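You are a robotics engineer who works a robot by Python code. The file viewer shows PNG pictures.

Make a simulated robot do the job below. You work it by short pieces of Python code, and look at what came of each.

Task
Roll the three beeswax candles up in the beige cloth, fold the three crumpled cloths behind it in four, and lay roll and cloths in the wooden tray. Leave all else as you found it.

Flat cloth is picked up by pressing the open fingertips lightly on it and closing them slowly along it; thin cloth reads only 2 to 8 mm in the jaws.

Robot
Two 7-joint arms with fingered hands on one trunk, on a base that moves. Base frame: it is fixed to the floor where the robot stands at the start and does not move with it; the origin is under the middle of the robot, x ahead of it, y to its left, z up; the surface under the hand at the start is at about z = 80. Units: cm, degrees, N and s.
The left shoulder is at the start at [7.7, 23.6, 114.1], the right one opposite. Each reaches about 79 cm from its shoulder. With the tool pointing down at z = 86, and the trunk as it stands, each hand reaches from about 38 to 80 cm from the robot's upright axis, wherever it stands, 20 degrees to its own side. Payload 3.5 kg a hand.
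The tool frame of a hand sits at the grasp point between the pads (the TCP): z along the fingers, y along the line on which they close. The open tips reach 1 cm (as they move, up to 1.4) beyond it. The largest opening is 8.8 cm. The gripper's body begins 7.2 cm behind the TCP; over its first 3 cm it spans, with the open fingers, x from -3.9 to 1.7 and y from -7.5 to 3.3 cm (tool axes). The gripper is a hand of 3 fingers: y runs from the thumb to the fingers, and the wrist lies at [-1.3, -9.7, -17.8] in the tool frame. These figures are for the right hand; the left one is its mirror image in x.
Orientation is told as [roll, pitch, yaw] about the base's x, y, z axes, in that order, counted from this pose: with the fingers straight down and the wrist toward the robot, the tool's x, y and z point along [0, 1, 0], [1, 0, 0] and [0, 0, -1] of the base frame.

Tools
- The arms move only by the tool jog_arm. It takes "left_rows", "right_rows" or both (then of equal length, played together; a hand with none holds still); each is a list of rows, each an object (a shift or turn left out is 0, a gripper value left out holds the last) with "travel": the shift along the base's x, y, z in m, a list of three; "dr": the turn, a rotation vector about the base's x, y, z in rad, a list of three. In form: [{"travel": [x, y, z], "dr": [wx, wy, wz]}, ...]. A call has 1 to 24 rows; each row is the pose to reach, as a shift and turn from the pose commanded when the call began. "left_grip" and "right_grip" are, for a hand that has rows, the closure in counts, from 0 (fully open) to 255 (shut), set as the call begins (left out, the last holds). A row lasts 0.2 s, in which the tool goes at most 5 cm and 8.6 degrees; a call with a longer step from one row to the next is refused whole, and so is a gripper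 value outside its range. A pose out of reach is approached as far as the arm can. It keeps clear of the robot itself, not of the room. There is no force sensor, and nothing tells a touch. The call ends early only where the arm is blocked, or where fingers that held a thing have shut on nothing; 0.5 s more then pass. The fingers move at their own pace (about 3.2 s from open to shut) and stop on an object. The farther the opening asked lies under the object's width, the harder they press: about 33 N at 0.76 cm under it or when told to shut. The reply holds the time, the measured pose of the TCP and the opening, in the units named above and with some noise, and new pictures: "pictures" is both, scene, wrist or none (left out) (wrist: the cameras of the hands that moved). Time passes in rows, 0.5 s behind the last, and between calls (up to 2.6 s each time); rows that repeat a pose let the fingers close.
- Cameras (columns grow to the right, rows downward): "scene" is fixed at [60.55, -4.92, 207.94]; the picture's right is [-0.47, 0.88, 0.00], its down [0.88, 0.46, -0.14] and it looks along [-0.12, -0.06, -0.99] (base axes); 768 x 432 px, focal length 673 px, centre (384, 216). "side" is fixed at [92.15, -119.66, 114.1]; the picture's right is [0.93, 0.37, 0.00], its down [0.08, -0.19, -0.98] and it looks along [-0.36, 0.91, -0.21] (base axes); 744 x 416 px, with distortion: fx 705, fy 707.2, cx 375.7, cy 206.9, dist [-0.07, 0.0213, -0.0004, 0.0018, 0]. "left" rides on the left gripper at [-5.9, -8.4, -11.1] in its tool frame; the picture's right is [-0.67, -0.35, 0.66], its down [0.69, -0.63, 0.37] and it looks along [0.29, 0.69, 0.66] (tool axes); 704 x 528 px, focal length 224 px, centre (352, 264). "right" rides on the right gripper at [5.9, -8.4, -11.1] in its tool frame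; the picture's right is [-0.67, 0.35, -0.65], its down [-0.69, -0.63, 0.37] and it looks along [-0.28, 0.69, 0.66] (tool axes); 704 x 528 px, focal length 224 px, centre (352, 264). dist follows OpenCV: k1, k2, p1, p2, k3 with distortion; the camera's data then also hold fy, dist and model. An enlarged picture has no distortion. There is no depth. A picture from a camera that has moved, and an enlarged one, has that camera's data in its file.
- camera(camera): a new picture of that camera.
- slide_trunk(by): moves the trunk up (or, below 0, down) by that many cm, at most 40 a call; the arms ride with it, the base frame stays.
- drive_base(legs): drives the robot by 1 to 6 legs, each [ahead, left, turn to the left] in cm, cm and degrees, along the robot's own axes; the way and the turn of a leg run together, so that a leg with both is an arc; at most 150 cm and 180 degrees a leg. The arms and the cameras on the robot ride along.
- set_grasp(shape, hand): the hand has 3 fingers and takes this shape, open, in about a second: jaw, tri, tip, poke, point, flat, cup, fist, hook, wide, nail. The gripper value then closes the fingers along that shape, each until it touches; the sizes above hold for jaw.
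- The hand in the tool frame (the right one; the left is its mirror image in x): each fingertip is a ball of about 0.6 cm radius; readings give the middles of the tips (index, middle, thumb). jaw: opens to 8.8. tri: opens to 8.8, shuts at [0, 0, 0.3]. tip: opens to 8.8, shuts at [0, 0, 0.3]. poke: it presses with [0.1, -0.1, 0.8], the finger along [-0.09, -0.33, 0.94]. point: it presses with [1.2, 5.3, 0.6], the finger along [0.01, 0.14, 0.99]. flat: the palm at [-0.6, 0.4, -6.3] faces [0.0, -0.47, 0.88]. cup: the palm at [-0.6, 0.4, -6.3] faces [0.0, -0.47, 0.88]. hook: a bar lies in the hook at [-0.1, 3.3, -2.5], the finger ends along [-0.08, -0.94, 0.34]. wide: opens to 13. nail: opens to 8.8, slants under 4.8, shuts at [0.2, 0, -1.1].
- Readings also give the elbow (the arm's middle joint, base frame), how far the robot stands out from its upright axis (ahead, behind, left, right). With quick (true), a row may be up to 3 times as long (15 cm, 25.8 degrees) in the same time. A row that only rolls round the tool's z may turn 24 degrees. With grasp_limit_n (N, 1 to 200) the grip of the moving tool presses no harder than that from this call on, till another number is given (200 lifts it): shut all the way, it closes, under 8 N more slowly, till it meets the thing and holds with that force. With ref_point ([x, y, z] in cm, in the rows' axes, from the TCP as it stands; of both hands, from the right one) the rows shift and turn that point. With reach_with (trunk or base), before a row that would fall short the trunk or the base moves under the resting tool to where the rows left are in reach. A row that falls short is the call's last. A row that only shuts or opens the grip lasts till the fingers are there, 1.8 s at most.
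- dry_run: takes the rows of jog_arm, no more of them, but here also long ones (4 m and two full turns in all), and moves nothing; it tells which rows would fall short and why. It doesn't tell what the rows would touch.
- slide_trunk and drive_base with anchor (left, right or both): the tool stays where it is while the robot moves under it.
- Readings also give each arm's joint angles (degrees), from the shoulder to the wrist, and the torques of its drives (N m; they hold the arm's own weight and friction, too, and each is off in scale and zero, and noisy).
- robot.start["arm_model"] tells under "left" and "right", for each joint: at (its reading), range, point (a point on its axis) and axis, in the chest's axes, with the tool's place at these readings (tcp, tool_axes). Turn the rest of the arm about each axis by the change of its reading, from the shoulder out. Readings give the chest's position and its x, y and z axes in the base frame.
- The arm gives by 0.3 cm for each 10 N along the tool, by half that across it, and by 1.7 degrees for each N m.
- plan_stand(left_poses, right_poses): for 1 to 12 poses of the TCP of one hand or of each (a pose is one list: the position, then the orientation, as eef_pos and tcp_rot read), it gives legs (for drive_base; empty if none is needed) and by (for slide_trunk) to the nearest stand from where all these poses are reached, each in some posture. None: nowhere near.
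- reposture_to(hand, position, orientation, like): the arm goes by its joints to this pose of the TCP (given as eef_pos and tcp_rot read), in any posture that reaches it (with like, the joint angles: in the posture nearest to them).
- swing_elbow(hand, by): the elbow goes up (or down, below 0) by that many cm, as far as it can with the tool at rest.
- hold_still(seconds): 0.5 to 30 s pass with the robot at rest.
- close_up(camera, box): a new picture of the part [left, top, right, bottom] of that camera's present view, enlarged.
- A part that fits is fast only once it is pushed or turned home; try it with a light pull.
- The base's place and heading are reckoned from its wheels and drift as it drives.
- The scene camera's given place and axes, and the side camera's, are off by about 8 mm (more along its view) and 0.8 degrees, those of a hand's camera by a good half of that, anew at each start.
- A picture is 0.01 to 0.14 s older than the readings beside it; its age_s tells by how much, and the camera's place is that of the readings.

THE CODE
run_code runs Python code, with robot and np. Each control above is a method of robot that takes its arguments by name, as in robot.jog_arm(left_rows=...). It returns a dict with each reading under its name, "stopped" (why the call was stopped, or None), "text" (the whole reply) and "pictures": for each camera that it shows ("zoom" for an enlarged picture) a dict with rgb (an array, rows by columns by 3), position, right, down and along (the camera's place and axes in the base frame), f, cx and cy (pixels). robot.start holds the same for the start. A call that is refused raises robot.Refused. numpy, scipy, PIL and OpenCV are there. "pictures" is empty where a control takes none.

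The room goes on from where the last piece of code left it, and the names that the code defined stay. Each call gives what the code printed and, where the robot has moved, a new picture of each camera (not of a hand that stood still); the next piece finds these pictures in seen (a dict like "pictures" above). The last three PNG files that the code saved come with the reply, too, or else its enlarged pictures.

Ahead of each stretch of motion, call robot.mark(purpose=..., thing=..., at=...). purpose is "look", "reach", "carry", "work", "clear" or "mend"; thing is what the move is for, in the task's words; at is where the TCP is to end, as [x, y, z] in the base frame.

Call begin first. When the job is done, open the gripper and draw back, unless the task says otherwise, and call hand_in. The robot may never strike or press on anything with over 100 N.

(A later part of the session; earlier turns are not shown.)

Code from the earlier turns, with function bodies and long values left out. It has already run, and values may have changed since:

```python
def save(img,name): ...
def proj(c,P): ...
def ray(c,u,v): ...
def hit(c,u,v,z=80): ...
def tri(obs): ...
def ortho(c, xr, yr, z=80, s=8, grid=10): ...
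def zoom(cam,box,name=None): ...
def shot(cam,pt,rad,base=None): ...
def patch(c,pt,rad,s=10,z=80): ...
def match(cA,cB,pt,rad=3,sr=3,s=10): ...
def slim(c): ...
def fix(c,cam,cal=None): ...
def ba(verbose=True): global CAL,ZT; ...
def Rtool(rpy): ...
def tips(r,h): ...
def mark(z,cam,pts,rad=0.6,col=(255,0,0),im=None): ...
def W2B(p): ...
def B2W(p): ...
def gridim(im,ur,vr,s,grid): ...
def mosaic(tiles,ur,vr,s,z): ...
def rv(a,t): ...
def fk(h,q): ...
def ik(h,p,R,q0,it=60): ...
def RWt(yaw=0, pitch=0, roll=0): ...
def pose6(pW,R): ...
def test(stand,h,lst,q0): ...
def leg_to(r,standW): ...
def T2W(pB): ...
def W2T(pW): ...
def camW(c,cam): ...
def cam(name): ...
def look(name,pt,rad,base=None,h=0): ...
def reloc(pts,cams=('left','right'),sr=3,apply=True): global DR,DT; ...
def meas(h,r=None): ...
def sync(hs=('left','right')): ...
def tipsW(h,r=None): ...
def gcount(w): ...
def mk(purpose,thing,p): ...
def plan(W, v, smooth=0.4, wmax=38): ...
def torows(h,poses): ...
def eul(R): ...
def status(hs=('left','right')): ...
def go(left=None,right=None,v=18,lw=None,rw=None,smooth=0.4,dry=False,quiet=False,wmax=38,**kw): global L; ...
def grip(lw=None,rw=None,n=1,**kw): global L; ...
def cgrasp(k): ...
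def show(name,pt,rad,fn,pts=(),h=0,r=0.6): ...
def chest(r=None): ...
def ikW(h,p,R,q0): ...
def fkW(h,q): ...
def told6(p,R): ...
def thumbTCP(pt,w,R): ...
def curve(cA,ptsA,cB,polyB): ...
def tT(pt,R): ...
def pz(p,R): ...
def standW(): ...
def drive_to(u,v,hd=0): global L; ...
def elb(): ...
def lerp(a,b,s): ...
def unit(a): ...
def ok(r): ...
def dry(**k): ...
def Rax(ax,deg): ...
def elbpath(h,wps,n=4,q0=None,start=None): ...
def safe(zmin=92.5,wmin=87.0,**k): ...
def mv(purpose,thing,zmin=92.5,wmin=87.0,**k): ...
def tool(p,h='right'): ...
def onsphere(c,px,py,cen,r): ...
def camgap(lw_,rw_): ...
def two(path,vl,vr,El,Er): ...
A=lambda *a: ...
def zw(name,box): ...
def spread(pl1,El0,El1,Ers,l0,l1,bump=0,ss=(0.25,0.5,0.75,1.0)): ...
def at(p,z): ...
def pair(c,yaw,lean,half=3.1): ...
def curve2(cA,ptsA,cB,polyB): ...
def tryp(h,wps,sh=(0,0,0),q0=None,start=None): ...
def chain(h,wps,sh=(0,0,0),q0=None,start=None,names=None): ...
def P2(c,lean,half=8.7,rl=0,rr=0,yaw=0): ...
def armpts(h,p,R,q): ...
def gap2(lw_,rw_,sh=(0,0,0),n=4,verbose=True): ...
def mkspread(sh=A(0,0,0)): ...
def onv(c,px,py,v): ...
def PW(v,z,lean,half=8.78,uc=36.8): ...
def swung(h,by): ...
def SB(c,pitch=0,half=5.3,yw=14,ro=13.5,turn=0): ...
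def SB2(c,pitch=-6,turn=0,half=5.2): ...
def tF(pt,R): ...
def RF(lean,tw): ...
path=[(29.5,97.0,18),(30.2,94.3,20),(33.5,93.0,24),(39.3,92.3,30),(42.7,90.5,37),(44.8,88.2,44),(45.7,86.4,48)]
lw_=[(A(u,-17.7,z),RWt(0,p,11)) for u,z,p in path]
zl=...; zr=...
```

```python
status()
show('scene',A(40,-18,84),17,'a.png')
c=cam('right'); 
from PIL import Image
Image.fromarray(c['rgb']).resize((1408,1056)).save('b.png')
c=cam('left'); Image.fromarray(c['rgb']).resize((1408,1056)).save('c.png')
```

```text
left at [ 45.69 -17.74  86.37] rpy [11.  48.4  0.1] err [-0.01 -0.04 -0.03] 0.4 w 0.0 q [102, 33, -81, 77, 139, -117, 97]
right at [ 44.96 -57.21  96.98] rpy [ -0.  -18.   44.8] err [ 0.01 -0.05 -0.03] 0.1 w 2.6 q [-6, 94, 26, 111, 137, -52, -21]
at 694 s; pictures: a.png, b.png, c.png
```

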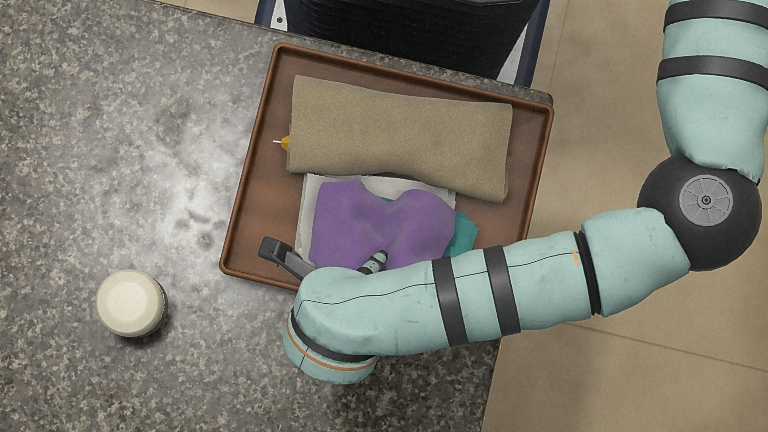

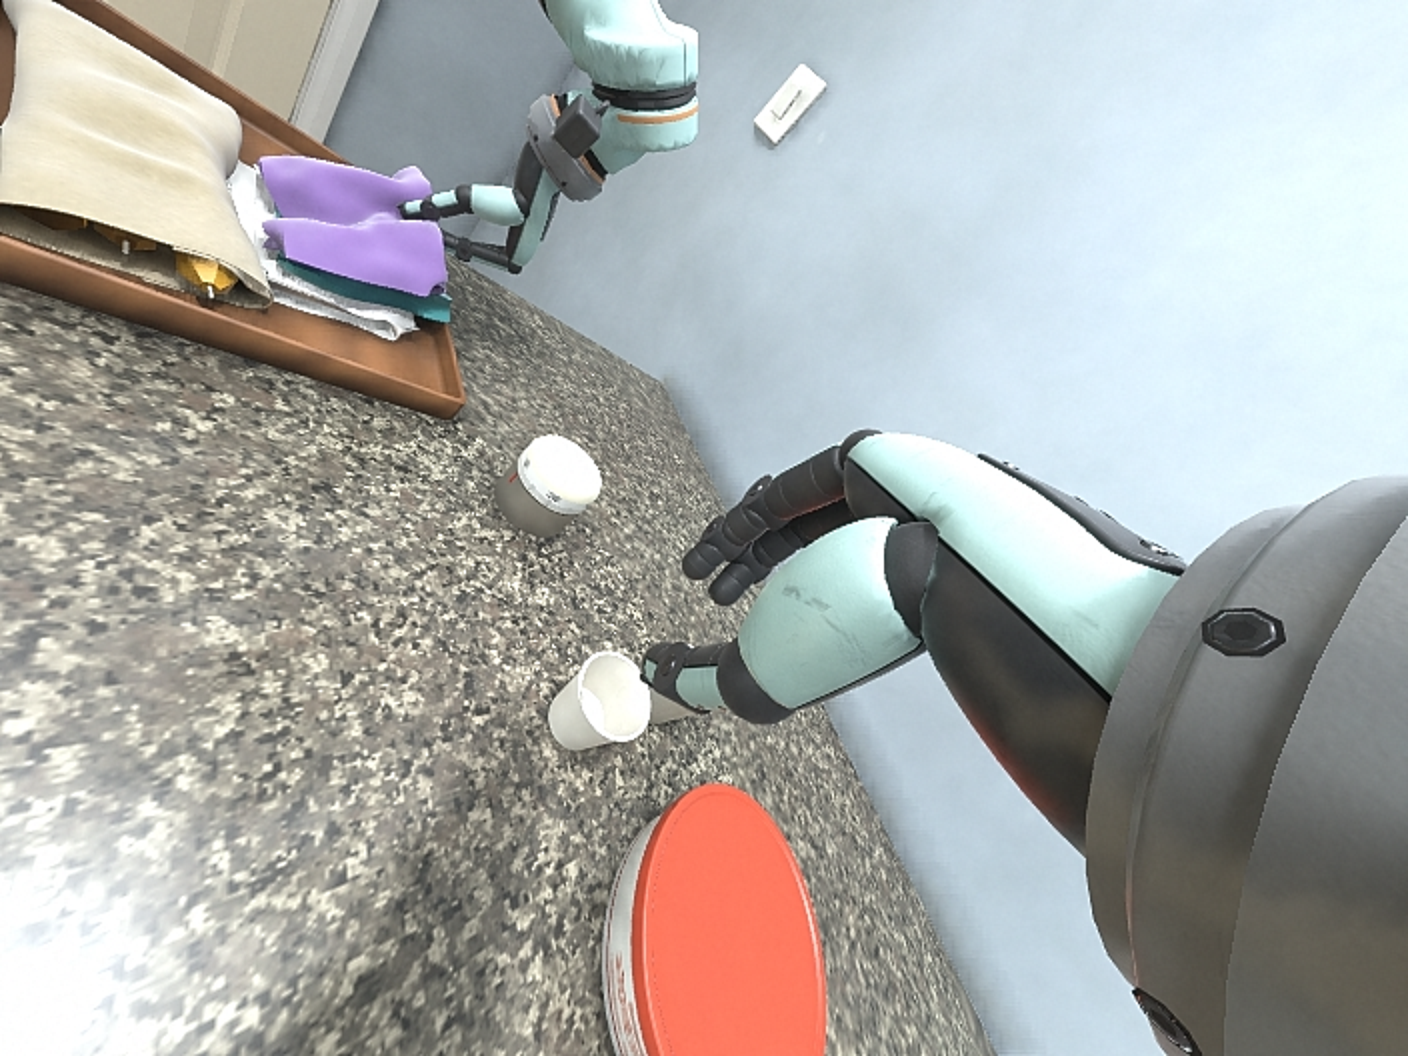

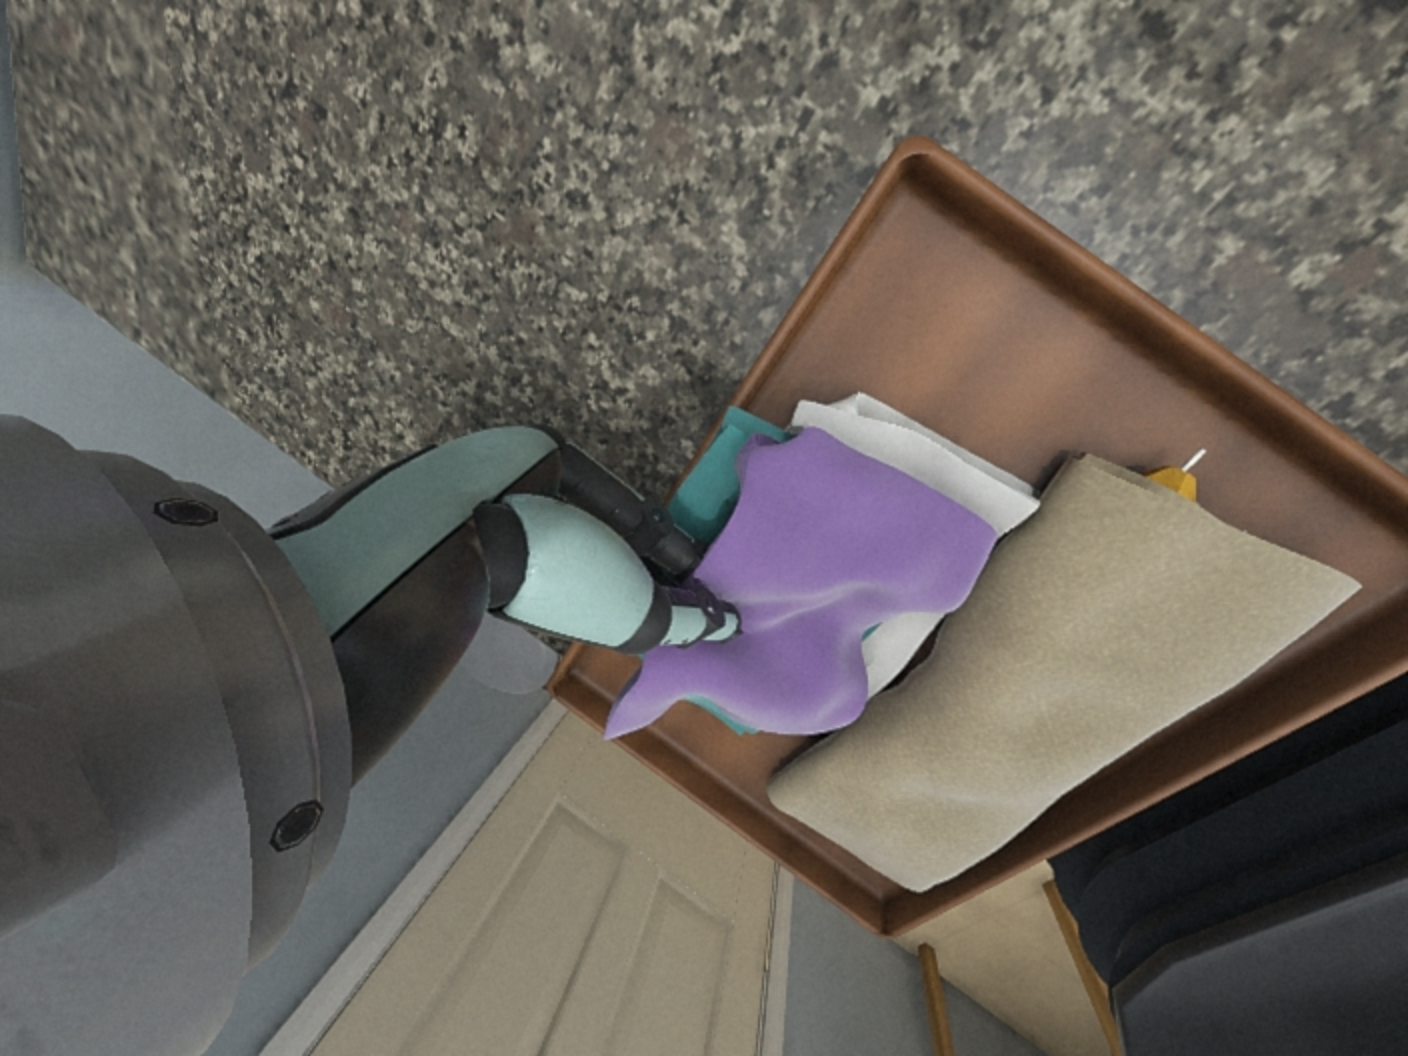

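```python
show('right',A(42,-18,85),11,'a.png')
show('left',A(42,-16,85),10,'b.png')
show('side',A(42,-18,85),12,'c.png',h=6)
```

```text
at 694 s; pictures: a.png, b.png, c.png
```

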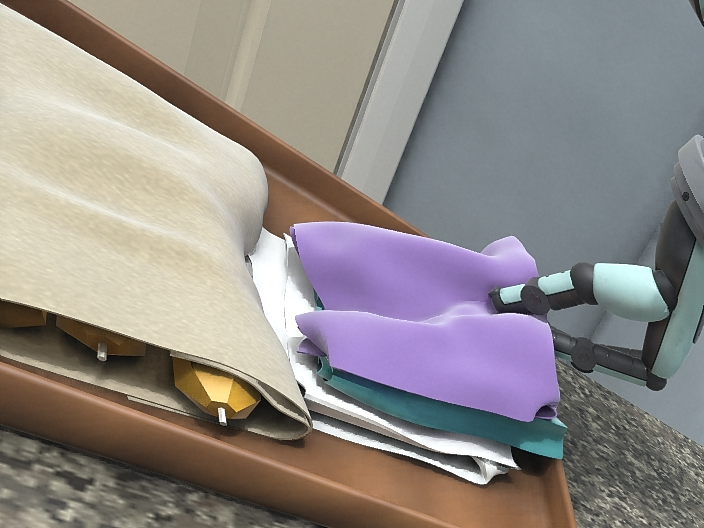

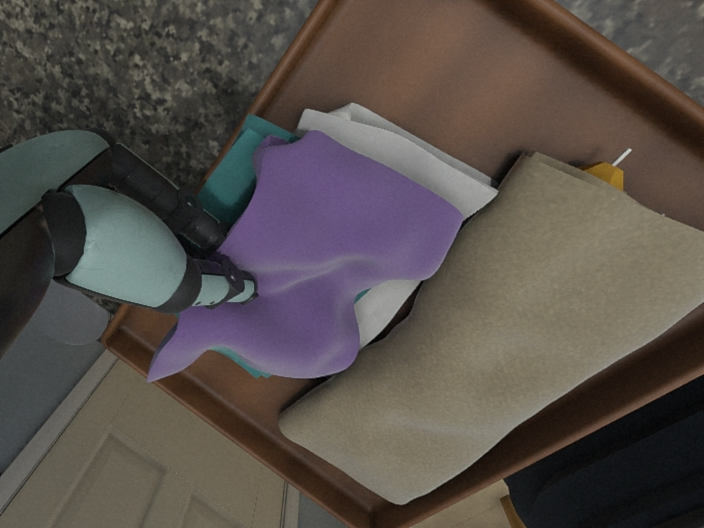

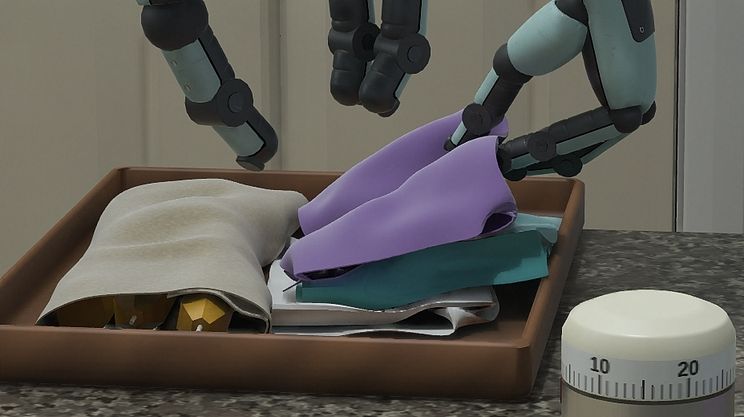

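```python
import inspect
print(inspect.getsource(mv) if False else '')
R0=RWt(0,48,11)
wps=[(A(45.7,-17.7,86.7),R0),(A(50.2,-17.7,87.4),R0),(A(53,-15,94),RWt(0,35,11))]
chain('left',wps)
print(tipsW('left'))
```

```text
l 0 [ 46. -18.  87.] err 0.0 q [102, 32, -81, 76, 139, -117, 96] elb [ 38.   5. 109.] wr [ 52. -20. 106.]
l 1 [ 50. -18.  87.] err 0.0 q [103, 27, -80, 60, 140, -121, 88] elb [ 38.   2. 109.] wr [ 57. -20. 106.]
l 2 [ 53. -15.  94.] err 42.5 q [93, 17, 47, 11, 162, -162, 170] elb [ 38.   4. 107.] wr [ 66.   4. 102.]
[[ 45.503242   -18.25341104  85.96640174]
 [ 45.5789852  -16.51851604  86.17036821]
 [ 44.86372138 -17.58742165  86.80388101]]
at 694 s; pictures: none, as the robot has not moved
```

```python
wps=[(A(45.7,-17.7,86.7),R0),(A(50.2,-17.7,87.4),R0),(A(51,-15,93),RWt(0,52,11))]
chain('left',wps)
wps=[(A(45.7,-17.7,86.7),R0),(A(50.2,-17.7,87.4),R0),(A(50,-12,94),RWt(0,48,5))]
chain('left',wps)
```

```text
l 0 [ 46. -18.  87.] err 0.0 q [102, 32, -81, 76, 139, -117, 96] elb [ 38.   5. 109.] wr [ 52. -20. 106.]
l 1 [ 50. -18.  87.] err 0.0 q [103, 27, -80, 60, 140, -121, 88] elb [ 38.   2. 109.] wr [ 57. -20. 106.]
l 2 [ 51. -15.  93.] err 50.3 q [82, 16, 86, 7, 162, -162, 170] elb [36.  5. 98.] wr [63.  6. 88.]
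l 0 [ 46. -18.  87.] err 0.0 q [102, 32, -81, 76, 139, -117, 96] elb [ 38.   5. 109.] wr [ 52. -20. 106.]
l 1 [ 50. -18.  87.] err 0.0 q [103, 27, -80, 60, 140, -121, 88] elb [ 38.   2. 109.] wr [ 57. -20. 106.]
l 2 [ 50. -12.  94.] err 64.7 q [76, 20, 136, 4, 162, -162, 170] elb [33.  8. 93.] wr [59. 10. 81.]
at 694 s; pictures: none, as the robot has not moved
```

```python
for last in [(A(51,-15,93),RWt(0,35,11)),(A(50,-15,93),RWt(0,30,5)),(A(50,-17,91),RWt(0,40,11)),(A(50,-17,93),RWt(-10,30,11)),(A(49,-15,95),RWt(0,15,11))]:
    wps=[(A(45.7,-17.7,86.7),R0),(A(50.2,-17.7,87.4),R0),last]
    chain('left',wps)
```

```text
l 0 [ 46. -18.  87.] err 0.0 q [102, 32, -81, 76, 139, -117, 96] elb [ 38.   5. 109.] wr [ 52. -20. 106.]
l 1 [ 50. -18.  87.] err 0.0 q [103, 27, -80, 60, 140, -121, 88] elb [ 38.   2. 109.] wr [ 57. -20. 106.]
l 2 [ 51. -15.  93.] err 42.8 q [92, 16, 47, 10, 162, -162, 170] elb [ 38.   3. 105.] wr [ 66.   3. 100.]
l 0 [ 46. -18.  87.] err 0.0 q [102, 32, -81, 76, 139, -117, 96] elb [ 38.   5. 109.] wr [ 52. -20. 106.]
l 1 [ 50. -18.  87.] err 0.0 q [103, 27, -80, 60, 140, -121, 88] elb [ 38.   2. 109.] wr [ 57. -20. 106.]
l 2 [ 50. -15.  93.] err 33.8 q [97, 12, 12, 10, 162, -162, 170] elb [ 38.  -2. 108.] wr [ 66.  -6. 105.]
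l 0 [ 46. -18.  87.] err 0.0 q [102, 32, -81, 76, 139, -117, 96] elb [ 38.   5. 109.] wr [ 52. -20. 106.]
l 1 [ 50. -18.  87.] err 0.0 q [103, 27, -80, 60, 140, -121, 88] elb [ 38.   2. 109.] wr [ 57. -20. 106.]
l 2 [ 50. -17.  91.] err 42.8 q [89, 14, 51, 10, 162, -162, 170] elb [ 37.   2. 103.] wr [65.  1. 96.]
l 0 [ 46. -18.  87.] err 0.0 q [102, 32, -81, 76, 139, -117, 96] elb [ 38.   5. 109.] wr [ 52. -20. 106.]
l 1 [ 50. -18.  87.] err 0.0 q [103, 27, -80, 60, 140, -121, 88] elb [ 38.   2. 109.] wr [ 57. -20. 106.]
l 2 [ 50. -17.  93.] err 42.5 q [96, 12, 37, 11, 162, -162, 170] elb [ 38.  -1. 108.] wr [ 66.  -4. 104.]
l 0 [ 46. -18.  87.] err 0.0 q [102, 32, -81, 76, 139, -117, 96] elb [ 38.   5. 109.] wr [ 52. -20. 106.]
l 1 [ 50. -18.  87.] err 0.0 q [103, 27, -80, 60, 140, -121, 88] elb [ 38.   2. 109.] wr [ 57. -20. 106.]
l 2 [ 49. -15.  95.] err 11.0 q [116, 19, -99, 39, 162, -156, 99] elb [ 37.  -4. 114.] wr [ 60. -21. 112.]
at 694 s; pictures: none, as the robot has not moved
```

```python
for last in [(A(51,-15,93),RWt(0,35,11)),(A(50,-15,93),RWt(0,30,5)),(A(50,-17,91),RWt(0,40,11)),(A(50,-17,93),RWt(-10,30,11)),(A(49,-15,95),RWt(0,15,11)),(A(49,-12,95),RWt(-30,15,0))]:
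    wps=[(A(45.7,-17.7,86.7),R0),(A(50.2,-17.7,87.4),R0),last]
    print(last[0],dry(left=wps))
print(robot.start['arm_model']['left'])
```

```text
[ 51. -15.  93.] left hand would fall short: row 6, 7, 8, 9 (row 6: joint 5, 6 at its end (1 is at the shoulder); short by 1.0 cm and 6.0 degrees; no clear posture reaches the last pose f
[ 50. -15.  93.] left hand would fall short: row 6, 7, 8 (row 6: joint 5 at its end (1 is at the shoulder); short by 1.7 cm and 8.0 degrees; no clear posture reaches the last pose from he
[ 50. -17.  91.] left hand would fall short: row 6, 7, 8, 9 (row 6: joint 6 at its end (1 is at the shoulder); short by 0.8 cm and 9.0 degrees; no clear posture reaches the last pose from
[ 50. -17.  93.] left hand would fall short: row 6, 7, 8 (row 6: joint 4, 5, 6 at its end (1 is at the shoulder); short by 1.4 cm and 8.0 degrees; no clear posture reaches the last pose f
[ 49. -15.  95.] left hand would fall short: row 5, 6 (row 5: joint 5 at its end (1 is at the shoulder); short by 1.9 cm and 4.0 degrees; the last pose is in reach with the trunk moved by
[ 49. -12.  95.] left hand would fall short: row 8 (row 8: joint 5 at its end (1 is at the shoulder); short by 0.4 cm and 2.0 degrees; the last pose is in reach with the trunk moved by 5.
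{'at': [72.15, 36.12, -39.98, 112.69, 93.95, -137.56, 118.11], 'range': [[-66.0, 170.0], [-23.0, 147.0], [-147.0, 147.0], [2.0, 144.0], [-164.0, 164.0], [-164.0, 164.0], [-172.0, 172.0]], 'point': [[3.68, 17.42, 0.07], [5.57, 23.75, 1.39], [13.71, 27.32, -0.23], [33.95, 33.41, -2.68], [37.3, 25.64, 1.85], [38.29, 8.75, 11.41], [42.25, 8.74, 7.59]], 'axis': [[0.0007, -0.9556, -0.2946], [0.3039, -0.2804, 0.9105], [-0.9009, -0.3953, 0.179], [0.042, -0.49, -0.8707], [-0.0509, 0.8693, -0.4917], [-0.89, 0.4079, -0.204], [-0.7204, 0.0013, 0.6936]], 'slides': [False, False, False, False, False, False, False], 'tcp': [50.66, 7.45, -4.62], 'tool_axes': [[0.0002, 1.0, -0.0017], [0.9875, 0.0001, 0.1579], [0.1579, -0.0017, -0.9875]]}
at 694 s; pictures: scene, side
```

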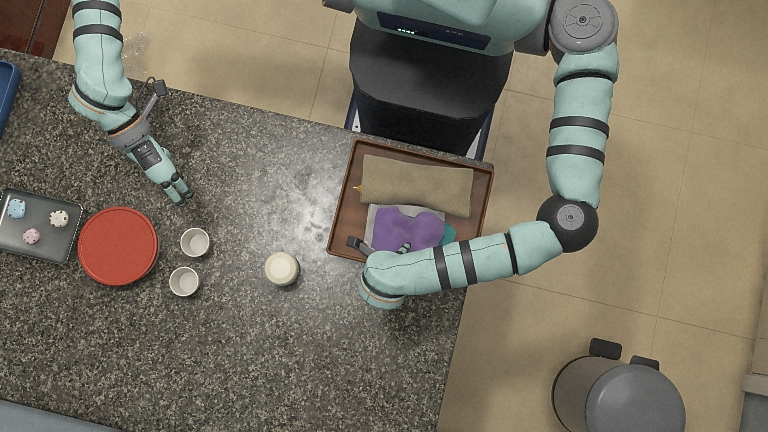

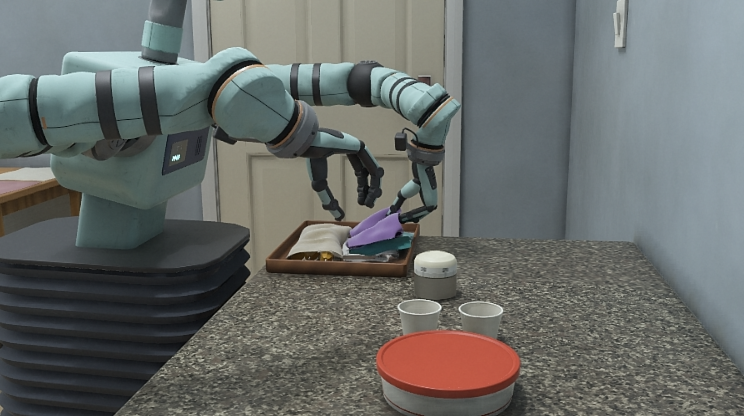

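```python
cands=[[(A(52,-16,89),RWt(0,15,8)),(A(49,-12,94),RWt(-10,-10,0))],
       [(A(52,-16,89),RWt(-10,20,0)),(A(49,-10,94),RWt(-30,-5,-5))],
       [(A(52,-15,89),RWt(-20,20,0)),(A(49,-6,94),RWt(-45,-10,0))]]
for cnd in cands:
    wps=[(A(45.7,-17.7,86.7),R0),(A(50.0,-17.7,87.2),R0)]+cnd
    print(dry(left=wps)); chain('left',wps)
```

```text
OK
l 0 [ 46. -18.  87.] err 0.0 q [102, 32, -81, 76, 139, -117, 96] elb [ 38.   5. 109.] wr [ 52. -20. 106.]
l 1 [ 50. -18.  87.] err 0.0 q [103, 27, -80, 61, 139, -121, 89] elb [ 38.   2. 109.] wr [ 57. -20. 106.]
l 2 [ 52. -16.  89.] err 0.8 q [106, 5, -86, 11, 162, -153, 82] elb [ 36. -10. 107.] wr [ 62. -20. 106.]
l 3 [ 49. -12.  94.] err 0.0 q [105, 44, -75, 84, 136, -122, 88] elb [ 36.  10. 113.] wr [ 52. -15. 114.]
OK
l 0 [ 46. -18.  87.] err 0.0 q [102, 32, -81, 76, 139, -117, 96] elb [ 38.   5. 109.] wr [ 52. -20. 106.]
l 1 [ 50. -18.  87.] err 0.0 q [103, 27, -80, 61, 139, -121, 89] elb [ 38.   2. 109.] wr [ 57. -20. 106.]
l 2 [ 52. -16.  89.] err 1.4 q [104, 5, -65, 11, 150, -159, 78] elb [ 36.  -9. 107.] wr [ 62. -20. 105.]
l 3 [ 49. -10.  94.] err 0.0 q [90, 38, -50, 82, 143, -152, 85] elb [ 37.   9. 105.] wr [ 53. -13. 114.]
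left hand would fall short: row 6 (row 6: the arm is stretched; short by 0.3 cm and 2.0 degrees; another posture of the arm reaches the last pose; with reach_with the rob
l 0 [ 46. -18.  87.] err 0.0 q [102, 32, -81, 76, 139, -117, 96] elb [ 38.   5. 109.] wr [ 52. -20. 106.]
l 1 [ 50. -18.  87.] err 0.0 q [103, 27, -80, 61, 139, -121, 89] elb [ 38.   2. 109.] wr [ 57. -20. 106.]
l 2 [ 52. -15.  89.] err 1.1 q [106, 4, -83, 10, 159, -154, 63] elb [ 36. -10. 107.] wr [ 62. -21. 105.]
l 3 [49. -6. 94.] err 37.3 q [113, -21, -89, 4, 139, -138, -37] elb [ 28. -21. 106.] wr [ 49. -40. 104.]
at 694 s; pictures: scene, side
```

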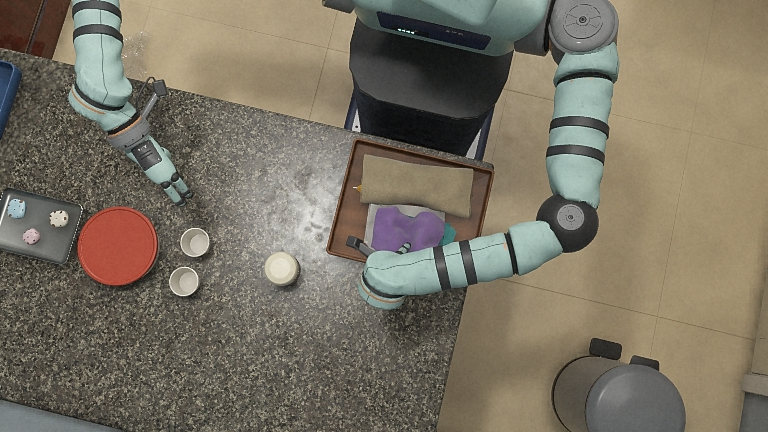

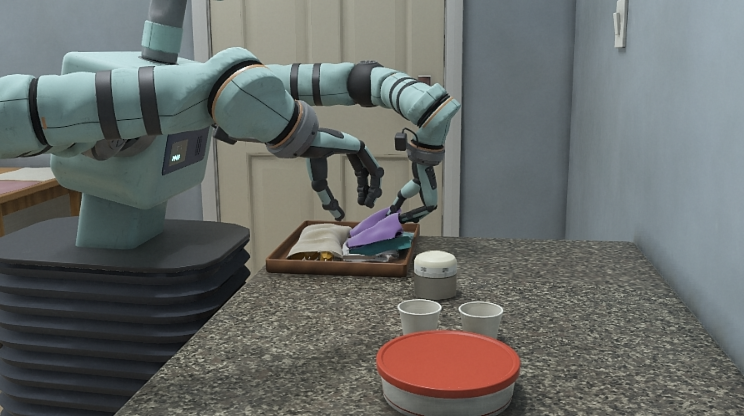

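```python
mk('clear','purple cloth',A(49.8,-17.7,87.2))
go(left=[(A(45.7,-17.7,86.6),R0)],v=[('t',0.6)],lw=2.0)
go(left=[(A(49.8,-17.7,87.2),R0)],v=[('t',0.8)])
status(); elb()
show('right',A(42,-18,85),11,'a.png')
show('left',A(42,-16,85),10,'b.png')
show('side',A(42,-18,85),12,'c.png',h=6)
```

```text
t 696.1 5 rows
left at [ 45.64 -17.73  86.55] rpy [-0.1  0.3  0.2] err [-0.06 -0.03 -0.05] 0.4 w 2.3 q [102, 33, -81, 77, 139, -117, 97]
t 697.5 6 rows
left at [ 49.83 -17.77  87.2 ] rpy [0.  0.4 0.1] err [ 0.03 -0.07 -0.  ] 0.4 w 2.3 q [103, 28, -81, 62, 140, -121, 89]
left at [ 49.83 -17.77  87.2 ] rpy [0.  0.4 0.1] err [ 0.03 -0.07 -0.  ] 0.4 w 2.3 q [103, 28, -81, 62, 140, -121, 89]
right at [ 44.97 -57.23  96.98] rpy [-24.7 -64.2  63.8] err [ 0.02 -0.07 -0.03] 0.1 w 2.6 q [-6, 94, 26, 111, 137, -52, -21]
elbows [ 38.   2. 109.] [  7. -76. 109.]
at 698 s; pictures: scene, left, side, a.png, b.png, c.png
```

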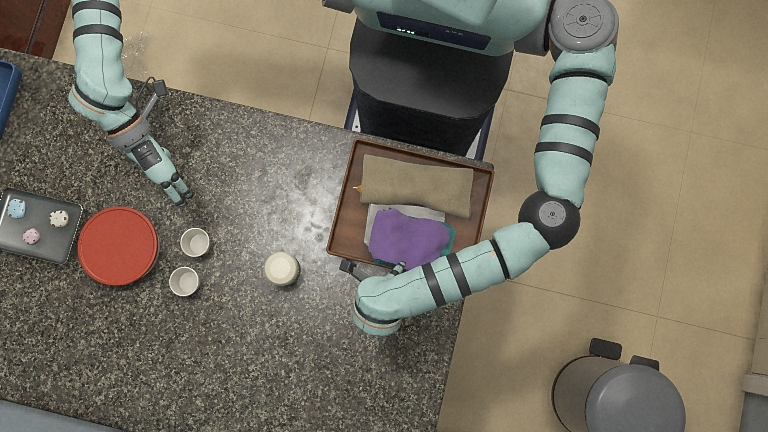

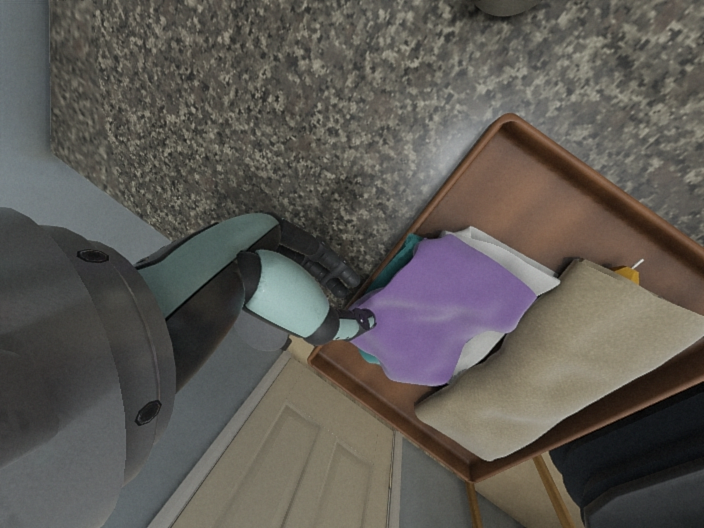

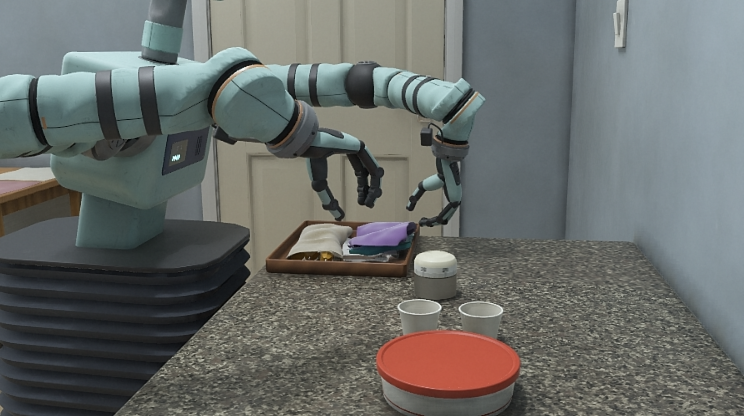

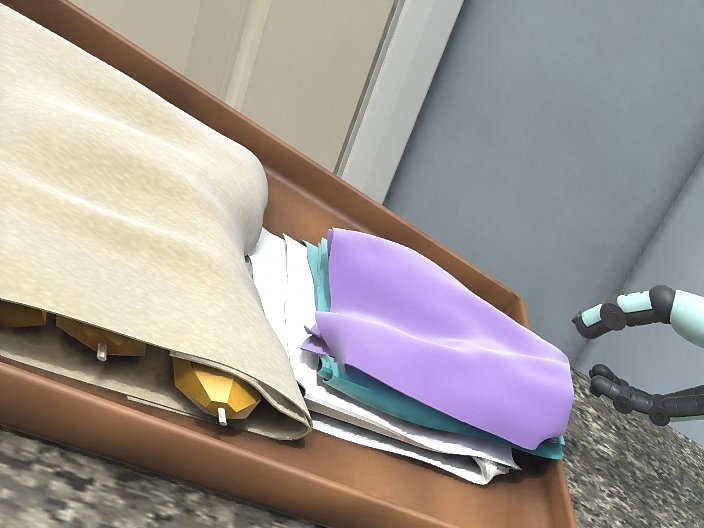

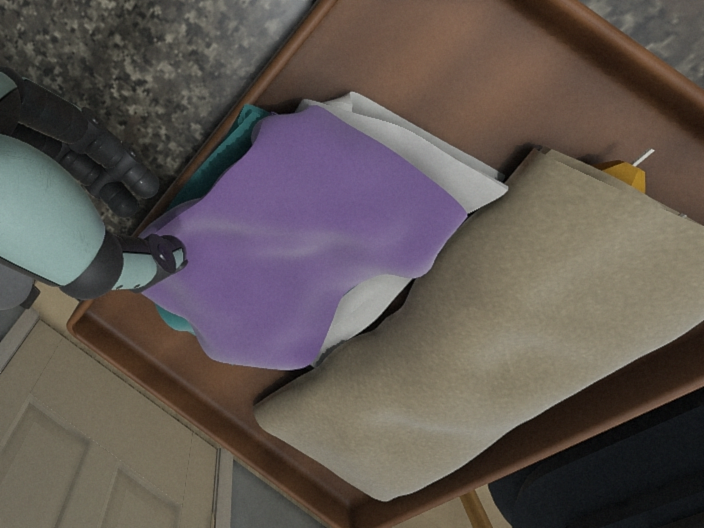

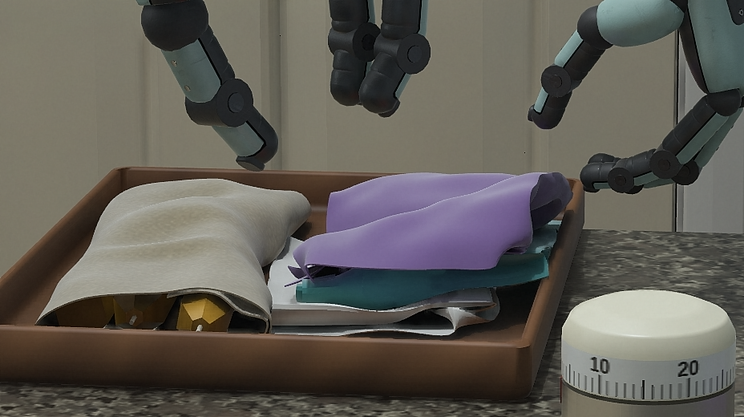

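```python
show('scene',A(42,-17,84.5),9,'a.png')
c=zw('scene',[355,185,475,275]); 
import inspect
```

```text
at 698 s; pictures: a.png
```

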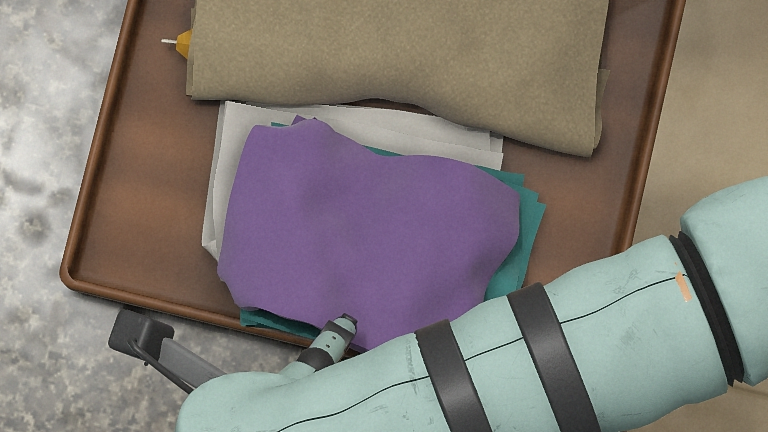

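```python
z=look('scene',A(42,-17,84.5),9)
ur=(33,53);vr=(-30,-4);s=36
im=ortho(z,ur,vr,z=85,s=s,grid=0)
rgb=im.astype(int); m=(rgb[...,2]>rgb[...,1]+20)&(rgb[...,0]>rgb[...,1]+10)
print('area',m.sum()/s/s)
save(gridim(im,ur,vr,s,2),'a.png')
zs=show('side',A(43,-18,85),7,'b.png',h=4)
zr=show('right',A(43,-18,85),8,'c.png')
```

```text
area 120.09953703703702
at 698 s; pictures: a.png, b.png, c.png
```

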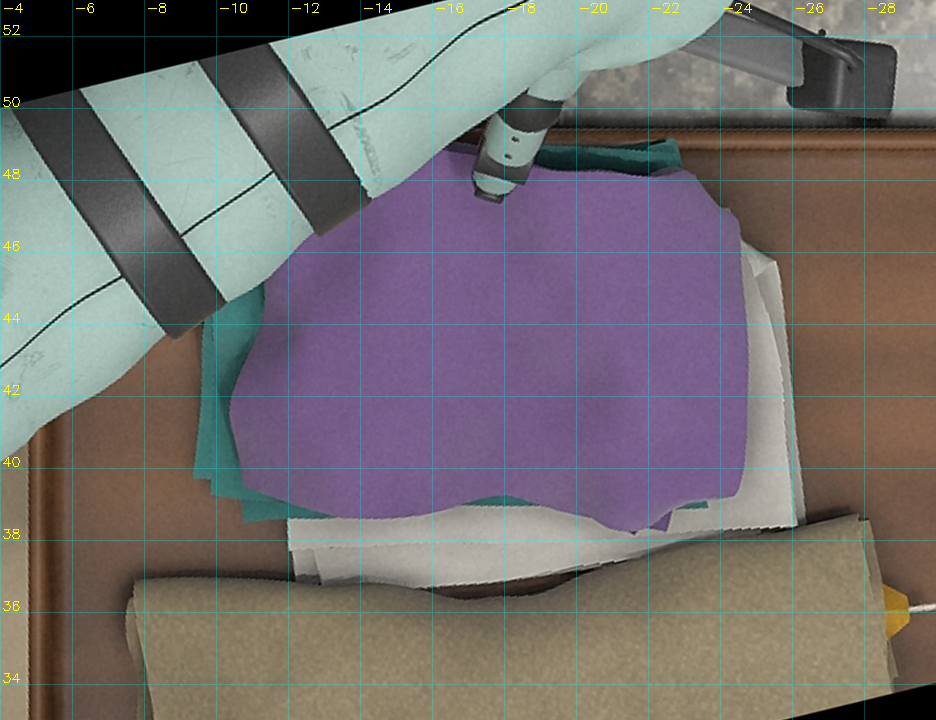

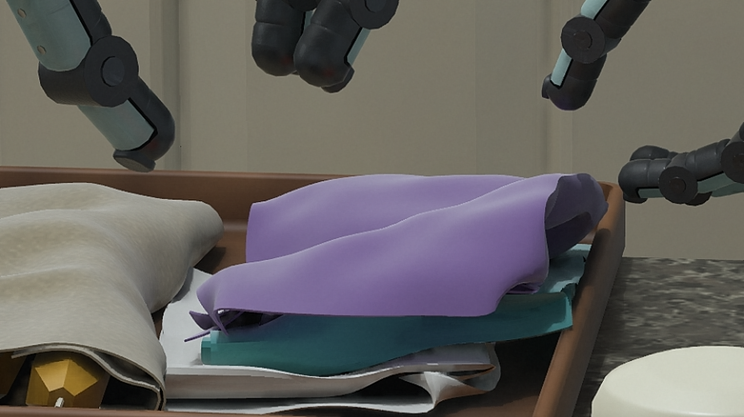

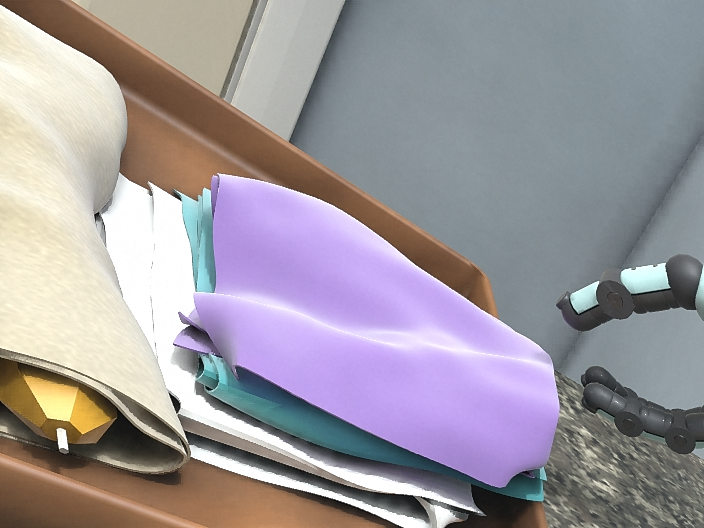

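```python
for n,(px,py,v) in dict(ridgeR_far=(560,174,-21),ridgeR_mid=(400,222,-21),ridgeR_near=(215,270,-21.5),edgeR=(400,315,-24.6),tealR_far=(560,292,-23),tealR_bot=(560,328,-23),archL_near=(250,203,-12.5),archL_near_low=(247,260,-17),archL_top=(380,175,-13),archL_far=(520,177,-13),tealL_far=(588,245,-10),white=(300,368,-26),roll=(90,183,-9)).items():
    print(n,onv(zs,px,py,v).round(1))
print(tri([(zs,250,203),(zr,218,176)]))
print(tri([(zs,198,290),(zr,195,294)]))
print(tri([(zs,495,315),(zr,505,487)]))
zl=show('left',A(43,-16,85),7,'a.png')
```

```text
ridgeR_far [ 48.5 -21.   86.6]
ridgeR_mid [ 43.8 -21.   85. ]
ridgeR_near [ 38.5 -21.5  83.6]
edgeR [ 44.3 -24.6  83.2]
tealR_far [ 48.7 -23.   83.6]
tealR_bot [ 48.7 -23.   82.6]
archL_near [ 38.  -12.5  83.4]
archL_near_low [ 38.7 -17.   82.7]
archL_top [ 42.2 -13.   84.5]
archL_far [ 46.5 -13.   84.5]
tealL_far [ 48.3 -10.   81.7]
white [ 41.7 -26.   82. ]
roll [32.2 -9.  83. ]
(array([ 38.3684811 , -14.74661359,  83.8809448 ]), [0.04, 0.04])
(array([ 37.97647708, -21.53305865,  82.95211677]), [0.0, 0.0])
(array([ 46.96701547, -24.57290563,  83.29307525]), [0.02, 0.02])
at 698 s; pictures: a.png
```

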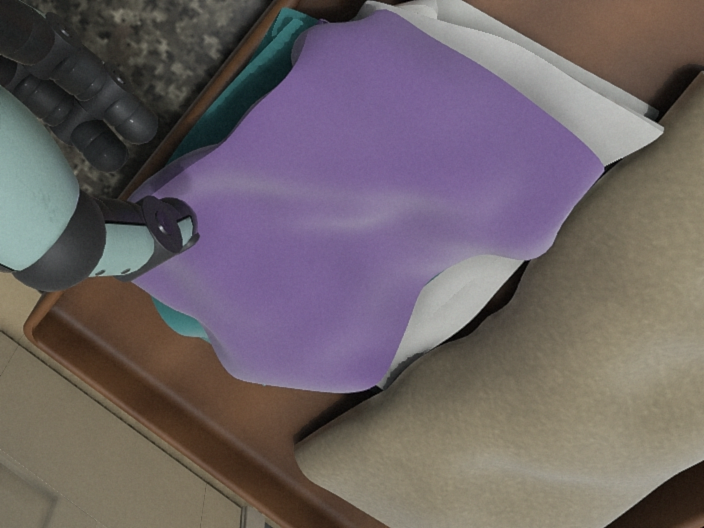

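```python
Rp=RWt(-90,-4,0)
for mid in [(A(50.3,-16.8,89.8),RWt(-15,18,6)),(A(50,-17,90),RWt(-25,22,0)),(A(50,-17,90.5),RWt(-35,25,5)),(A(50,-17,90),RWt(-30,30,11))]:
    wps=[mid,(A(46,-17.2,90.5),RWt(-60,0,0)),(A(43,-17.2,88),Rp),(A(43,-17.2,83.7),Rp)]
    print(dry(left=wps)); chain('left',wps)
```

```text
OK
l 0 [ 50. -17.  90.] err 0.2 q [107, 1, -82, 11, 162, -160, 76] elb [ 35. -11. 107.] wr [ 61. -24. 106.]
l 1 [ 46. -17.  90.] err 0.0 q [95, 26, -62, 84, 134, -145, 64] elb [ 38.   3. 106.] wr [ 47. -24. 110.]
l 2 [ 43. -17.  88.] err 0.0 q [83, 26, -54, 102, 127, -149, 47] elb [ 36.   5. 100.] wr [ 41. -23. 107.]
l 3 [ 43. -17.  84.] err 0.0 q [75, 23, -53, 101, 118, -150, 44] elb [35.  4. 95.] wr [ 41. -23. 103.]
OK
l 0 [ 50. -17.  90.] err 1.3 q [107, 1, -78, 11, 162, -162, 71] elb [ 35. -12. 107.] wr [ 61. -24. 105.]
l 1 [ 46. -17.  90.] err 0.0 q [93, 25, -60, 84, 136, -149, 67] elb [ 38.   2. 105.] wr [ 47. -24. 110.]
l 2 [ 43. -17.  88.] err 0.0 q [81, 25, -52, 102, 130, -155, 51] elb [36.  4. 98.] wr [ 41. -23. 107.]
l 3 [ 43. -17.  84.] err 0.0 q [73, 21, -50, 101, 121, -157, 48] elb [34.  4. 94.] wr [ 41. -23. 103.]
OK
l 0 [ 50. -17.  90.] err 1.8 q [108, -3, -87, 11, 162, -162, 63] elb [ 34. -14. 107.] wr [ 59. -28. 105.]
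l 1 [ 46. -17.  90.] err 0.0 q [97, 27, -65, 84, 134, -141, 61] elb [ 38.   3. 106.] wr [ 47. -24. 110.]
l 2 [ 43. -17.  88.] err 0.0 q [85, 28, -57, 102, 125, -144, 44] elb [ 37.   5. 101.] wr [ 41. -23. 107.]
l 3 [ 43. -17.  84.] err 0.0 q [77, 25, -56, 101, 116, -144, 41] elb [35.  5. 96.] wr [ 41. -23. 103.]
left hand would fall short: row 6, 7, 8 (row 6: the arm is stretched; short by 0.6 cm and 9.0 degrees; another posture of the arm reaches the last pose; with reach_with t
l 0 [ 50. -17.  90.] err 7.2 q [107, -7, -84, 4, 162, -162, 78] elb [ 35. -12. 107.] wr [ 58. -28. 104.]
l 1 [ 46. -17.  90.] err 21.8 q [110, -21, -93, 4, 141, -136, -23] elb [ 28. -21. 105.] wr [ 49. -39. 102.]
l 2 [ 43. -17.  88.] err 29.1 q [113, -21, -89, 4, 139, -133, -70] elb [ 28. -21. 106.] wr [ 49. -40. 104.]
l 3 [ 43. -17.  84.] err 29.6 q [106, -21, -89, 4, 138, -127, -76] elb [ 28. -20. 103.] wr [ 50. -38.  99.]
at 698 s; pictures: scene, side
```

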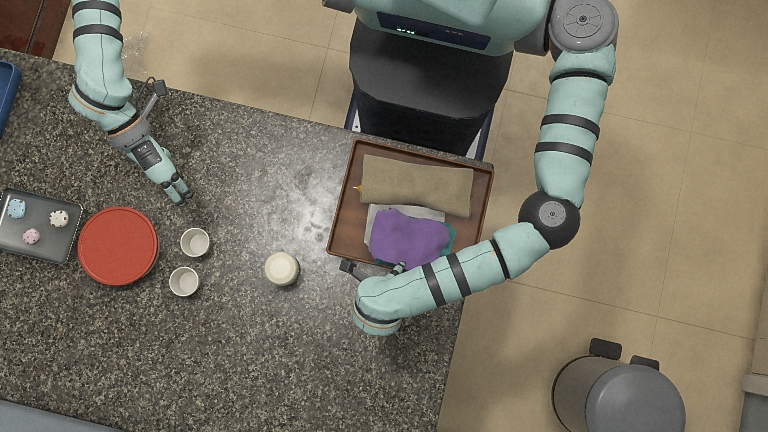

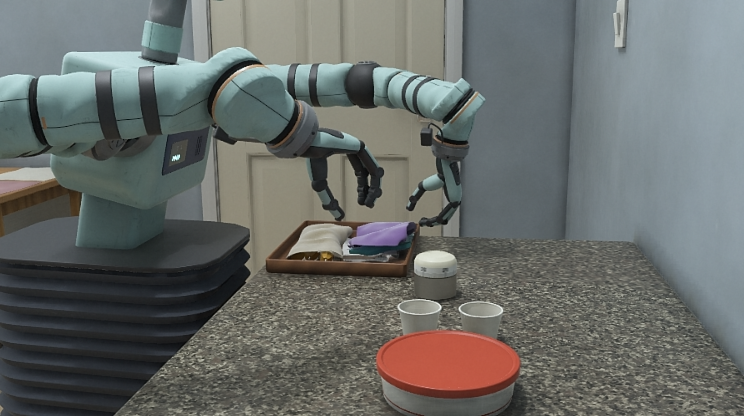

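```python
wps=[(A(49.2,-17.2,90),RWt(-10,20,6)),(A(45.5,-17.2,90.5),RWt(-55,0,0)),(A(43.2,-17.2,87.3),Rp)]
chain('left',wps)
if mv('reach','purple cloth',left=wps,lw=6.4):
    print(tipsW('left'))
    T=tipsW('left')
    show('scene',A(42,-17,84.5),9,'a.png',pts=[at(t,84.5) for t in T])
    show('right',A(43,-18,85),9,'b.png')
    show('left',A(43,-17,84),9,'c.png',pts=[at(t,84.3) for t in T])
```

```text
l 0 [ 49. -17.  90.] err 4.1 q [106, 0, -72, 7, 162, -162, 90] elb [ 34. -12. 107.] wr [ 61. -23. 105.]
l 1 [ 46. -17.  90.] err 22.1 q [116, -21, -86, 4, 135, -134, -19] elb [ 27. -21. 107.] wr [ 49. -41. 107.]
l 2 [ 43. -17.  87.] err 29.5 q [117, -21, -86, 4, 136, -130, -71] elb [ 27. -21. 108.] wr [ 48. -41. 107.]
left lowest elbow [ 29. -20. 106.] wrist [ 51. -37. 104.] ikerr 29.9 q [118, -21, -85, 4, 135, -130, -70]
dry left hand would fall short: row 5 (row 5: joint 5, 6 at its end (1 is at the shoulder); short by 0.6 cm and 4.0 degrees; another posture of the arm reaches the last pose;
NOT MOVED
at 698 s; pictures: scene, side
```

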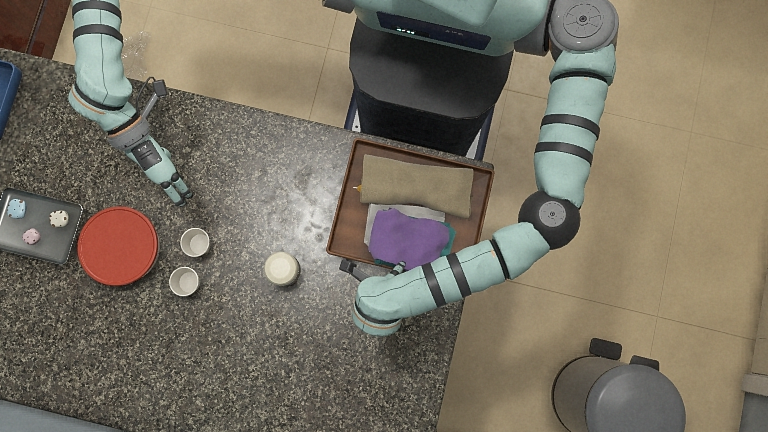

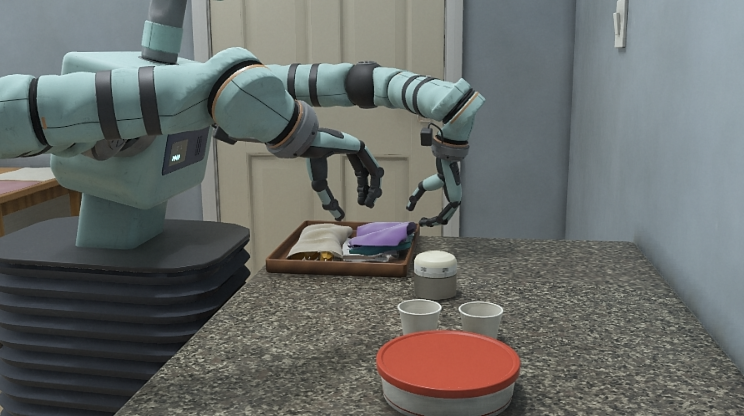

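```python
for mids in [[(A(50.3,-17.3,88.6),RWt(0,15,11)),(A(48,-17.2,90),RWt(-25,-3,3))],
             [(A(50,-17.3,88.8),RWt(0,10,11)),(A(46.5,-17.2,89.5),RWt(-40,-4,3))],
             [(A(49.8,-17.3,89),RWt(5,15,15)),(A(46.5,-17.2,89.5),RWt(-35,-4,5))]]:
    wps=mids+[(A(43.2,-17.2,87.3),Rp)]
    print(dry(left=wps)); o=chain('left',wps); print([a[3].round().astype(int).tolist() for a in o[:7]])
```

```text
OK
l 0 [ 50. -17.  89.] err 0.3 q [106, 2, -82, 11, 162, -159, 90] elb [ 35. -11. 107.] wr [ 61. -23. 105.]
l 1 [ 48. -17.  90.] err 0.0 q [99, 28, -69, 74, 134, -136, 85] elb [ 38.   3. 108.] wr [ 52. -22. 109.]
l 2 [ 43. -17.  87.] err 0.0 q [83, 27, -55, 102, 124, -146, 44] elb [36.  5. 99.] wr [ 41. -23. 107.]
[[104, 25, -82, 56, 144, -124, 88], [105, 22, -84, 51, 148, -129, 88], [105, 19, -85, 45, 152, -133, 88], [106, 15, -87, 37, 157, -139, 88], [106, 10, -88, 27, 162, -147, 88], [106, 2, -82, 11, 162, -159, 90], [105, 12, -82, 32, 158, -151, 91]]
OK
l 0 [ 50. -17.  89.] err 0.0 q [108, 13, -90, 35, 160, -143, 91] elb [ 37.  -6. 109.] wr [ 60. -23. 106.]
l 1 [ 46. -17.  90.] err 0.0 q [101, 30, -73, 83, 130, -127, 72] elb [ 38.   4. 109.] wr [ 49. -23. 109.]
l 2 [ 43. -17.  87.] err 0.0 q [89, 30, -63, 102, 120, -133, 37] elb [ 37.   6. 103.] wr [ 41. -23. 107.]
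[[104, 25, -82, 58, 143, -124, 89], [105, 23, -83, 54, 146, -127, 89], [106, 21, -85, 50, 149, -130, 89], [106, 19, -86, 46, 153, -134, 90], [107, 16, -88, 41, 156, -138, 90], [108, 13, -90, 35, 160, -143, 91], [107, 18, -87, 46, 154, -138, 87]]
OK
l 0 [ 50. -17.  89.] err 2.6 q [105, 1, -77, 10, 162, -162, 103] elb [ 35. -11. 107.] wr [ 61. -23. 105.]
l 1 [ 46. -17.  90.] err 0.0 q [91, 25, -58, 82, 136, -154, 94] elb [ 37.   3. 103.] wr [ 49. -23. 109.]
l 2 [ 43. -17.  87.] err 0.0 q [78, 23, -50, 102, 132, -162, 55] elb [36.  4. 97.] wr [ 41. -23. 107.]
[[104, 25, -83, 56, 144, -125, 89], [105, 22, -85, 51, 149, -129, 90], [106, 19, -87, 44, 154, -135, 91], [107, 15, -89, 37, 161, -141, 92], [104, 9, -78, 26, 162, -160, 103], [105, 1, -77, 10, 162, -162, 103], [104, 11, -79, 34, 162, -159, 102]]
at 698 s; pictures: scene, side
```

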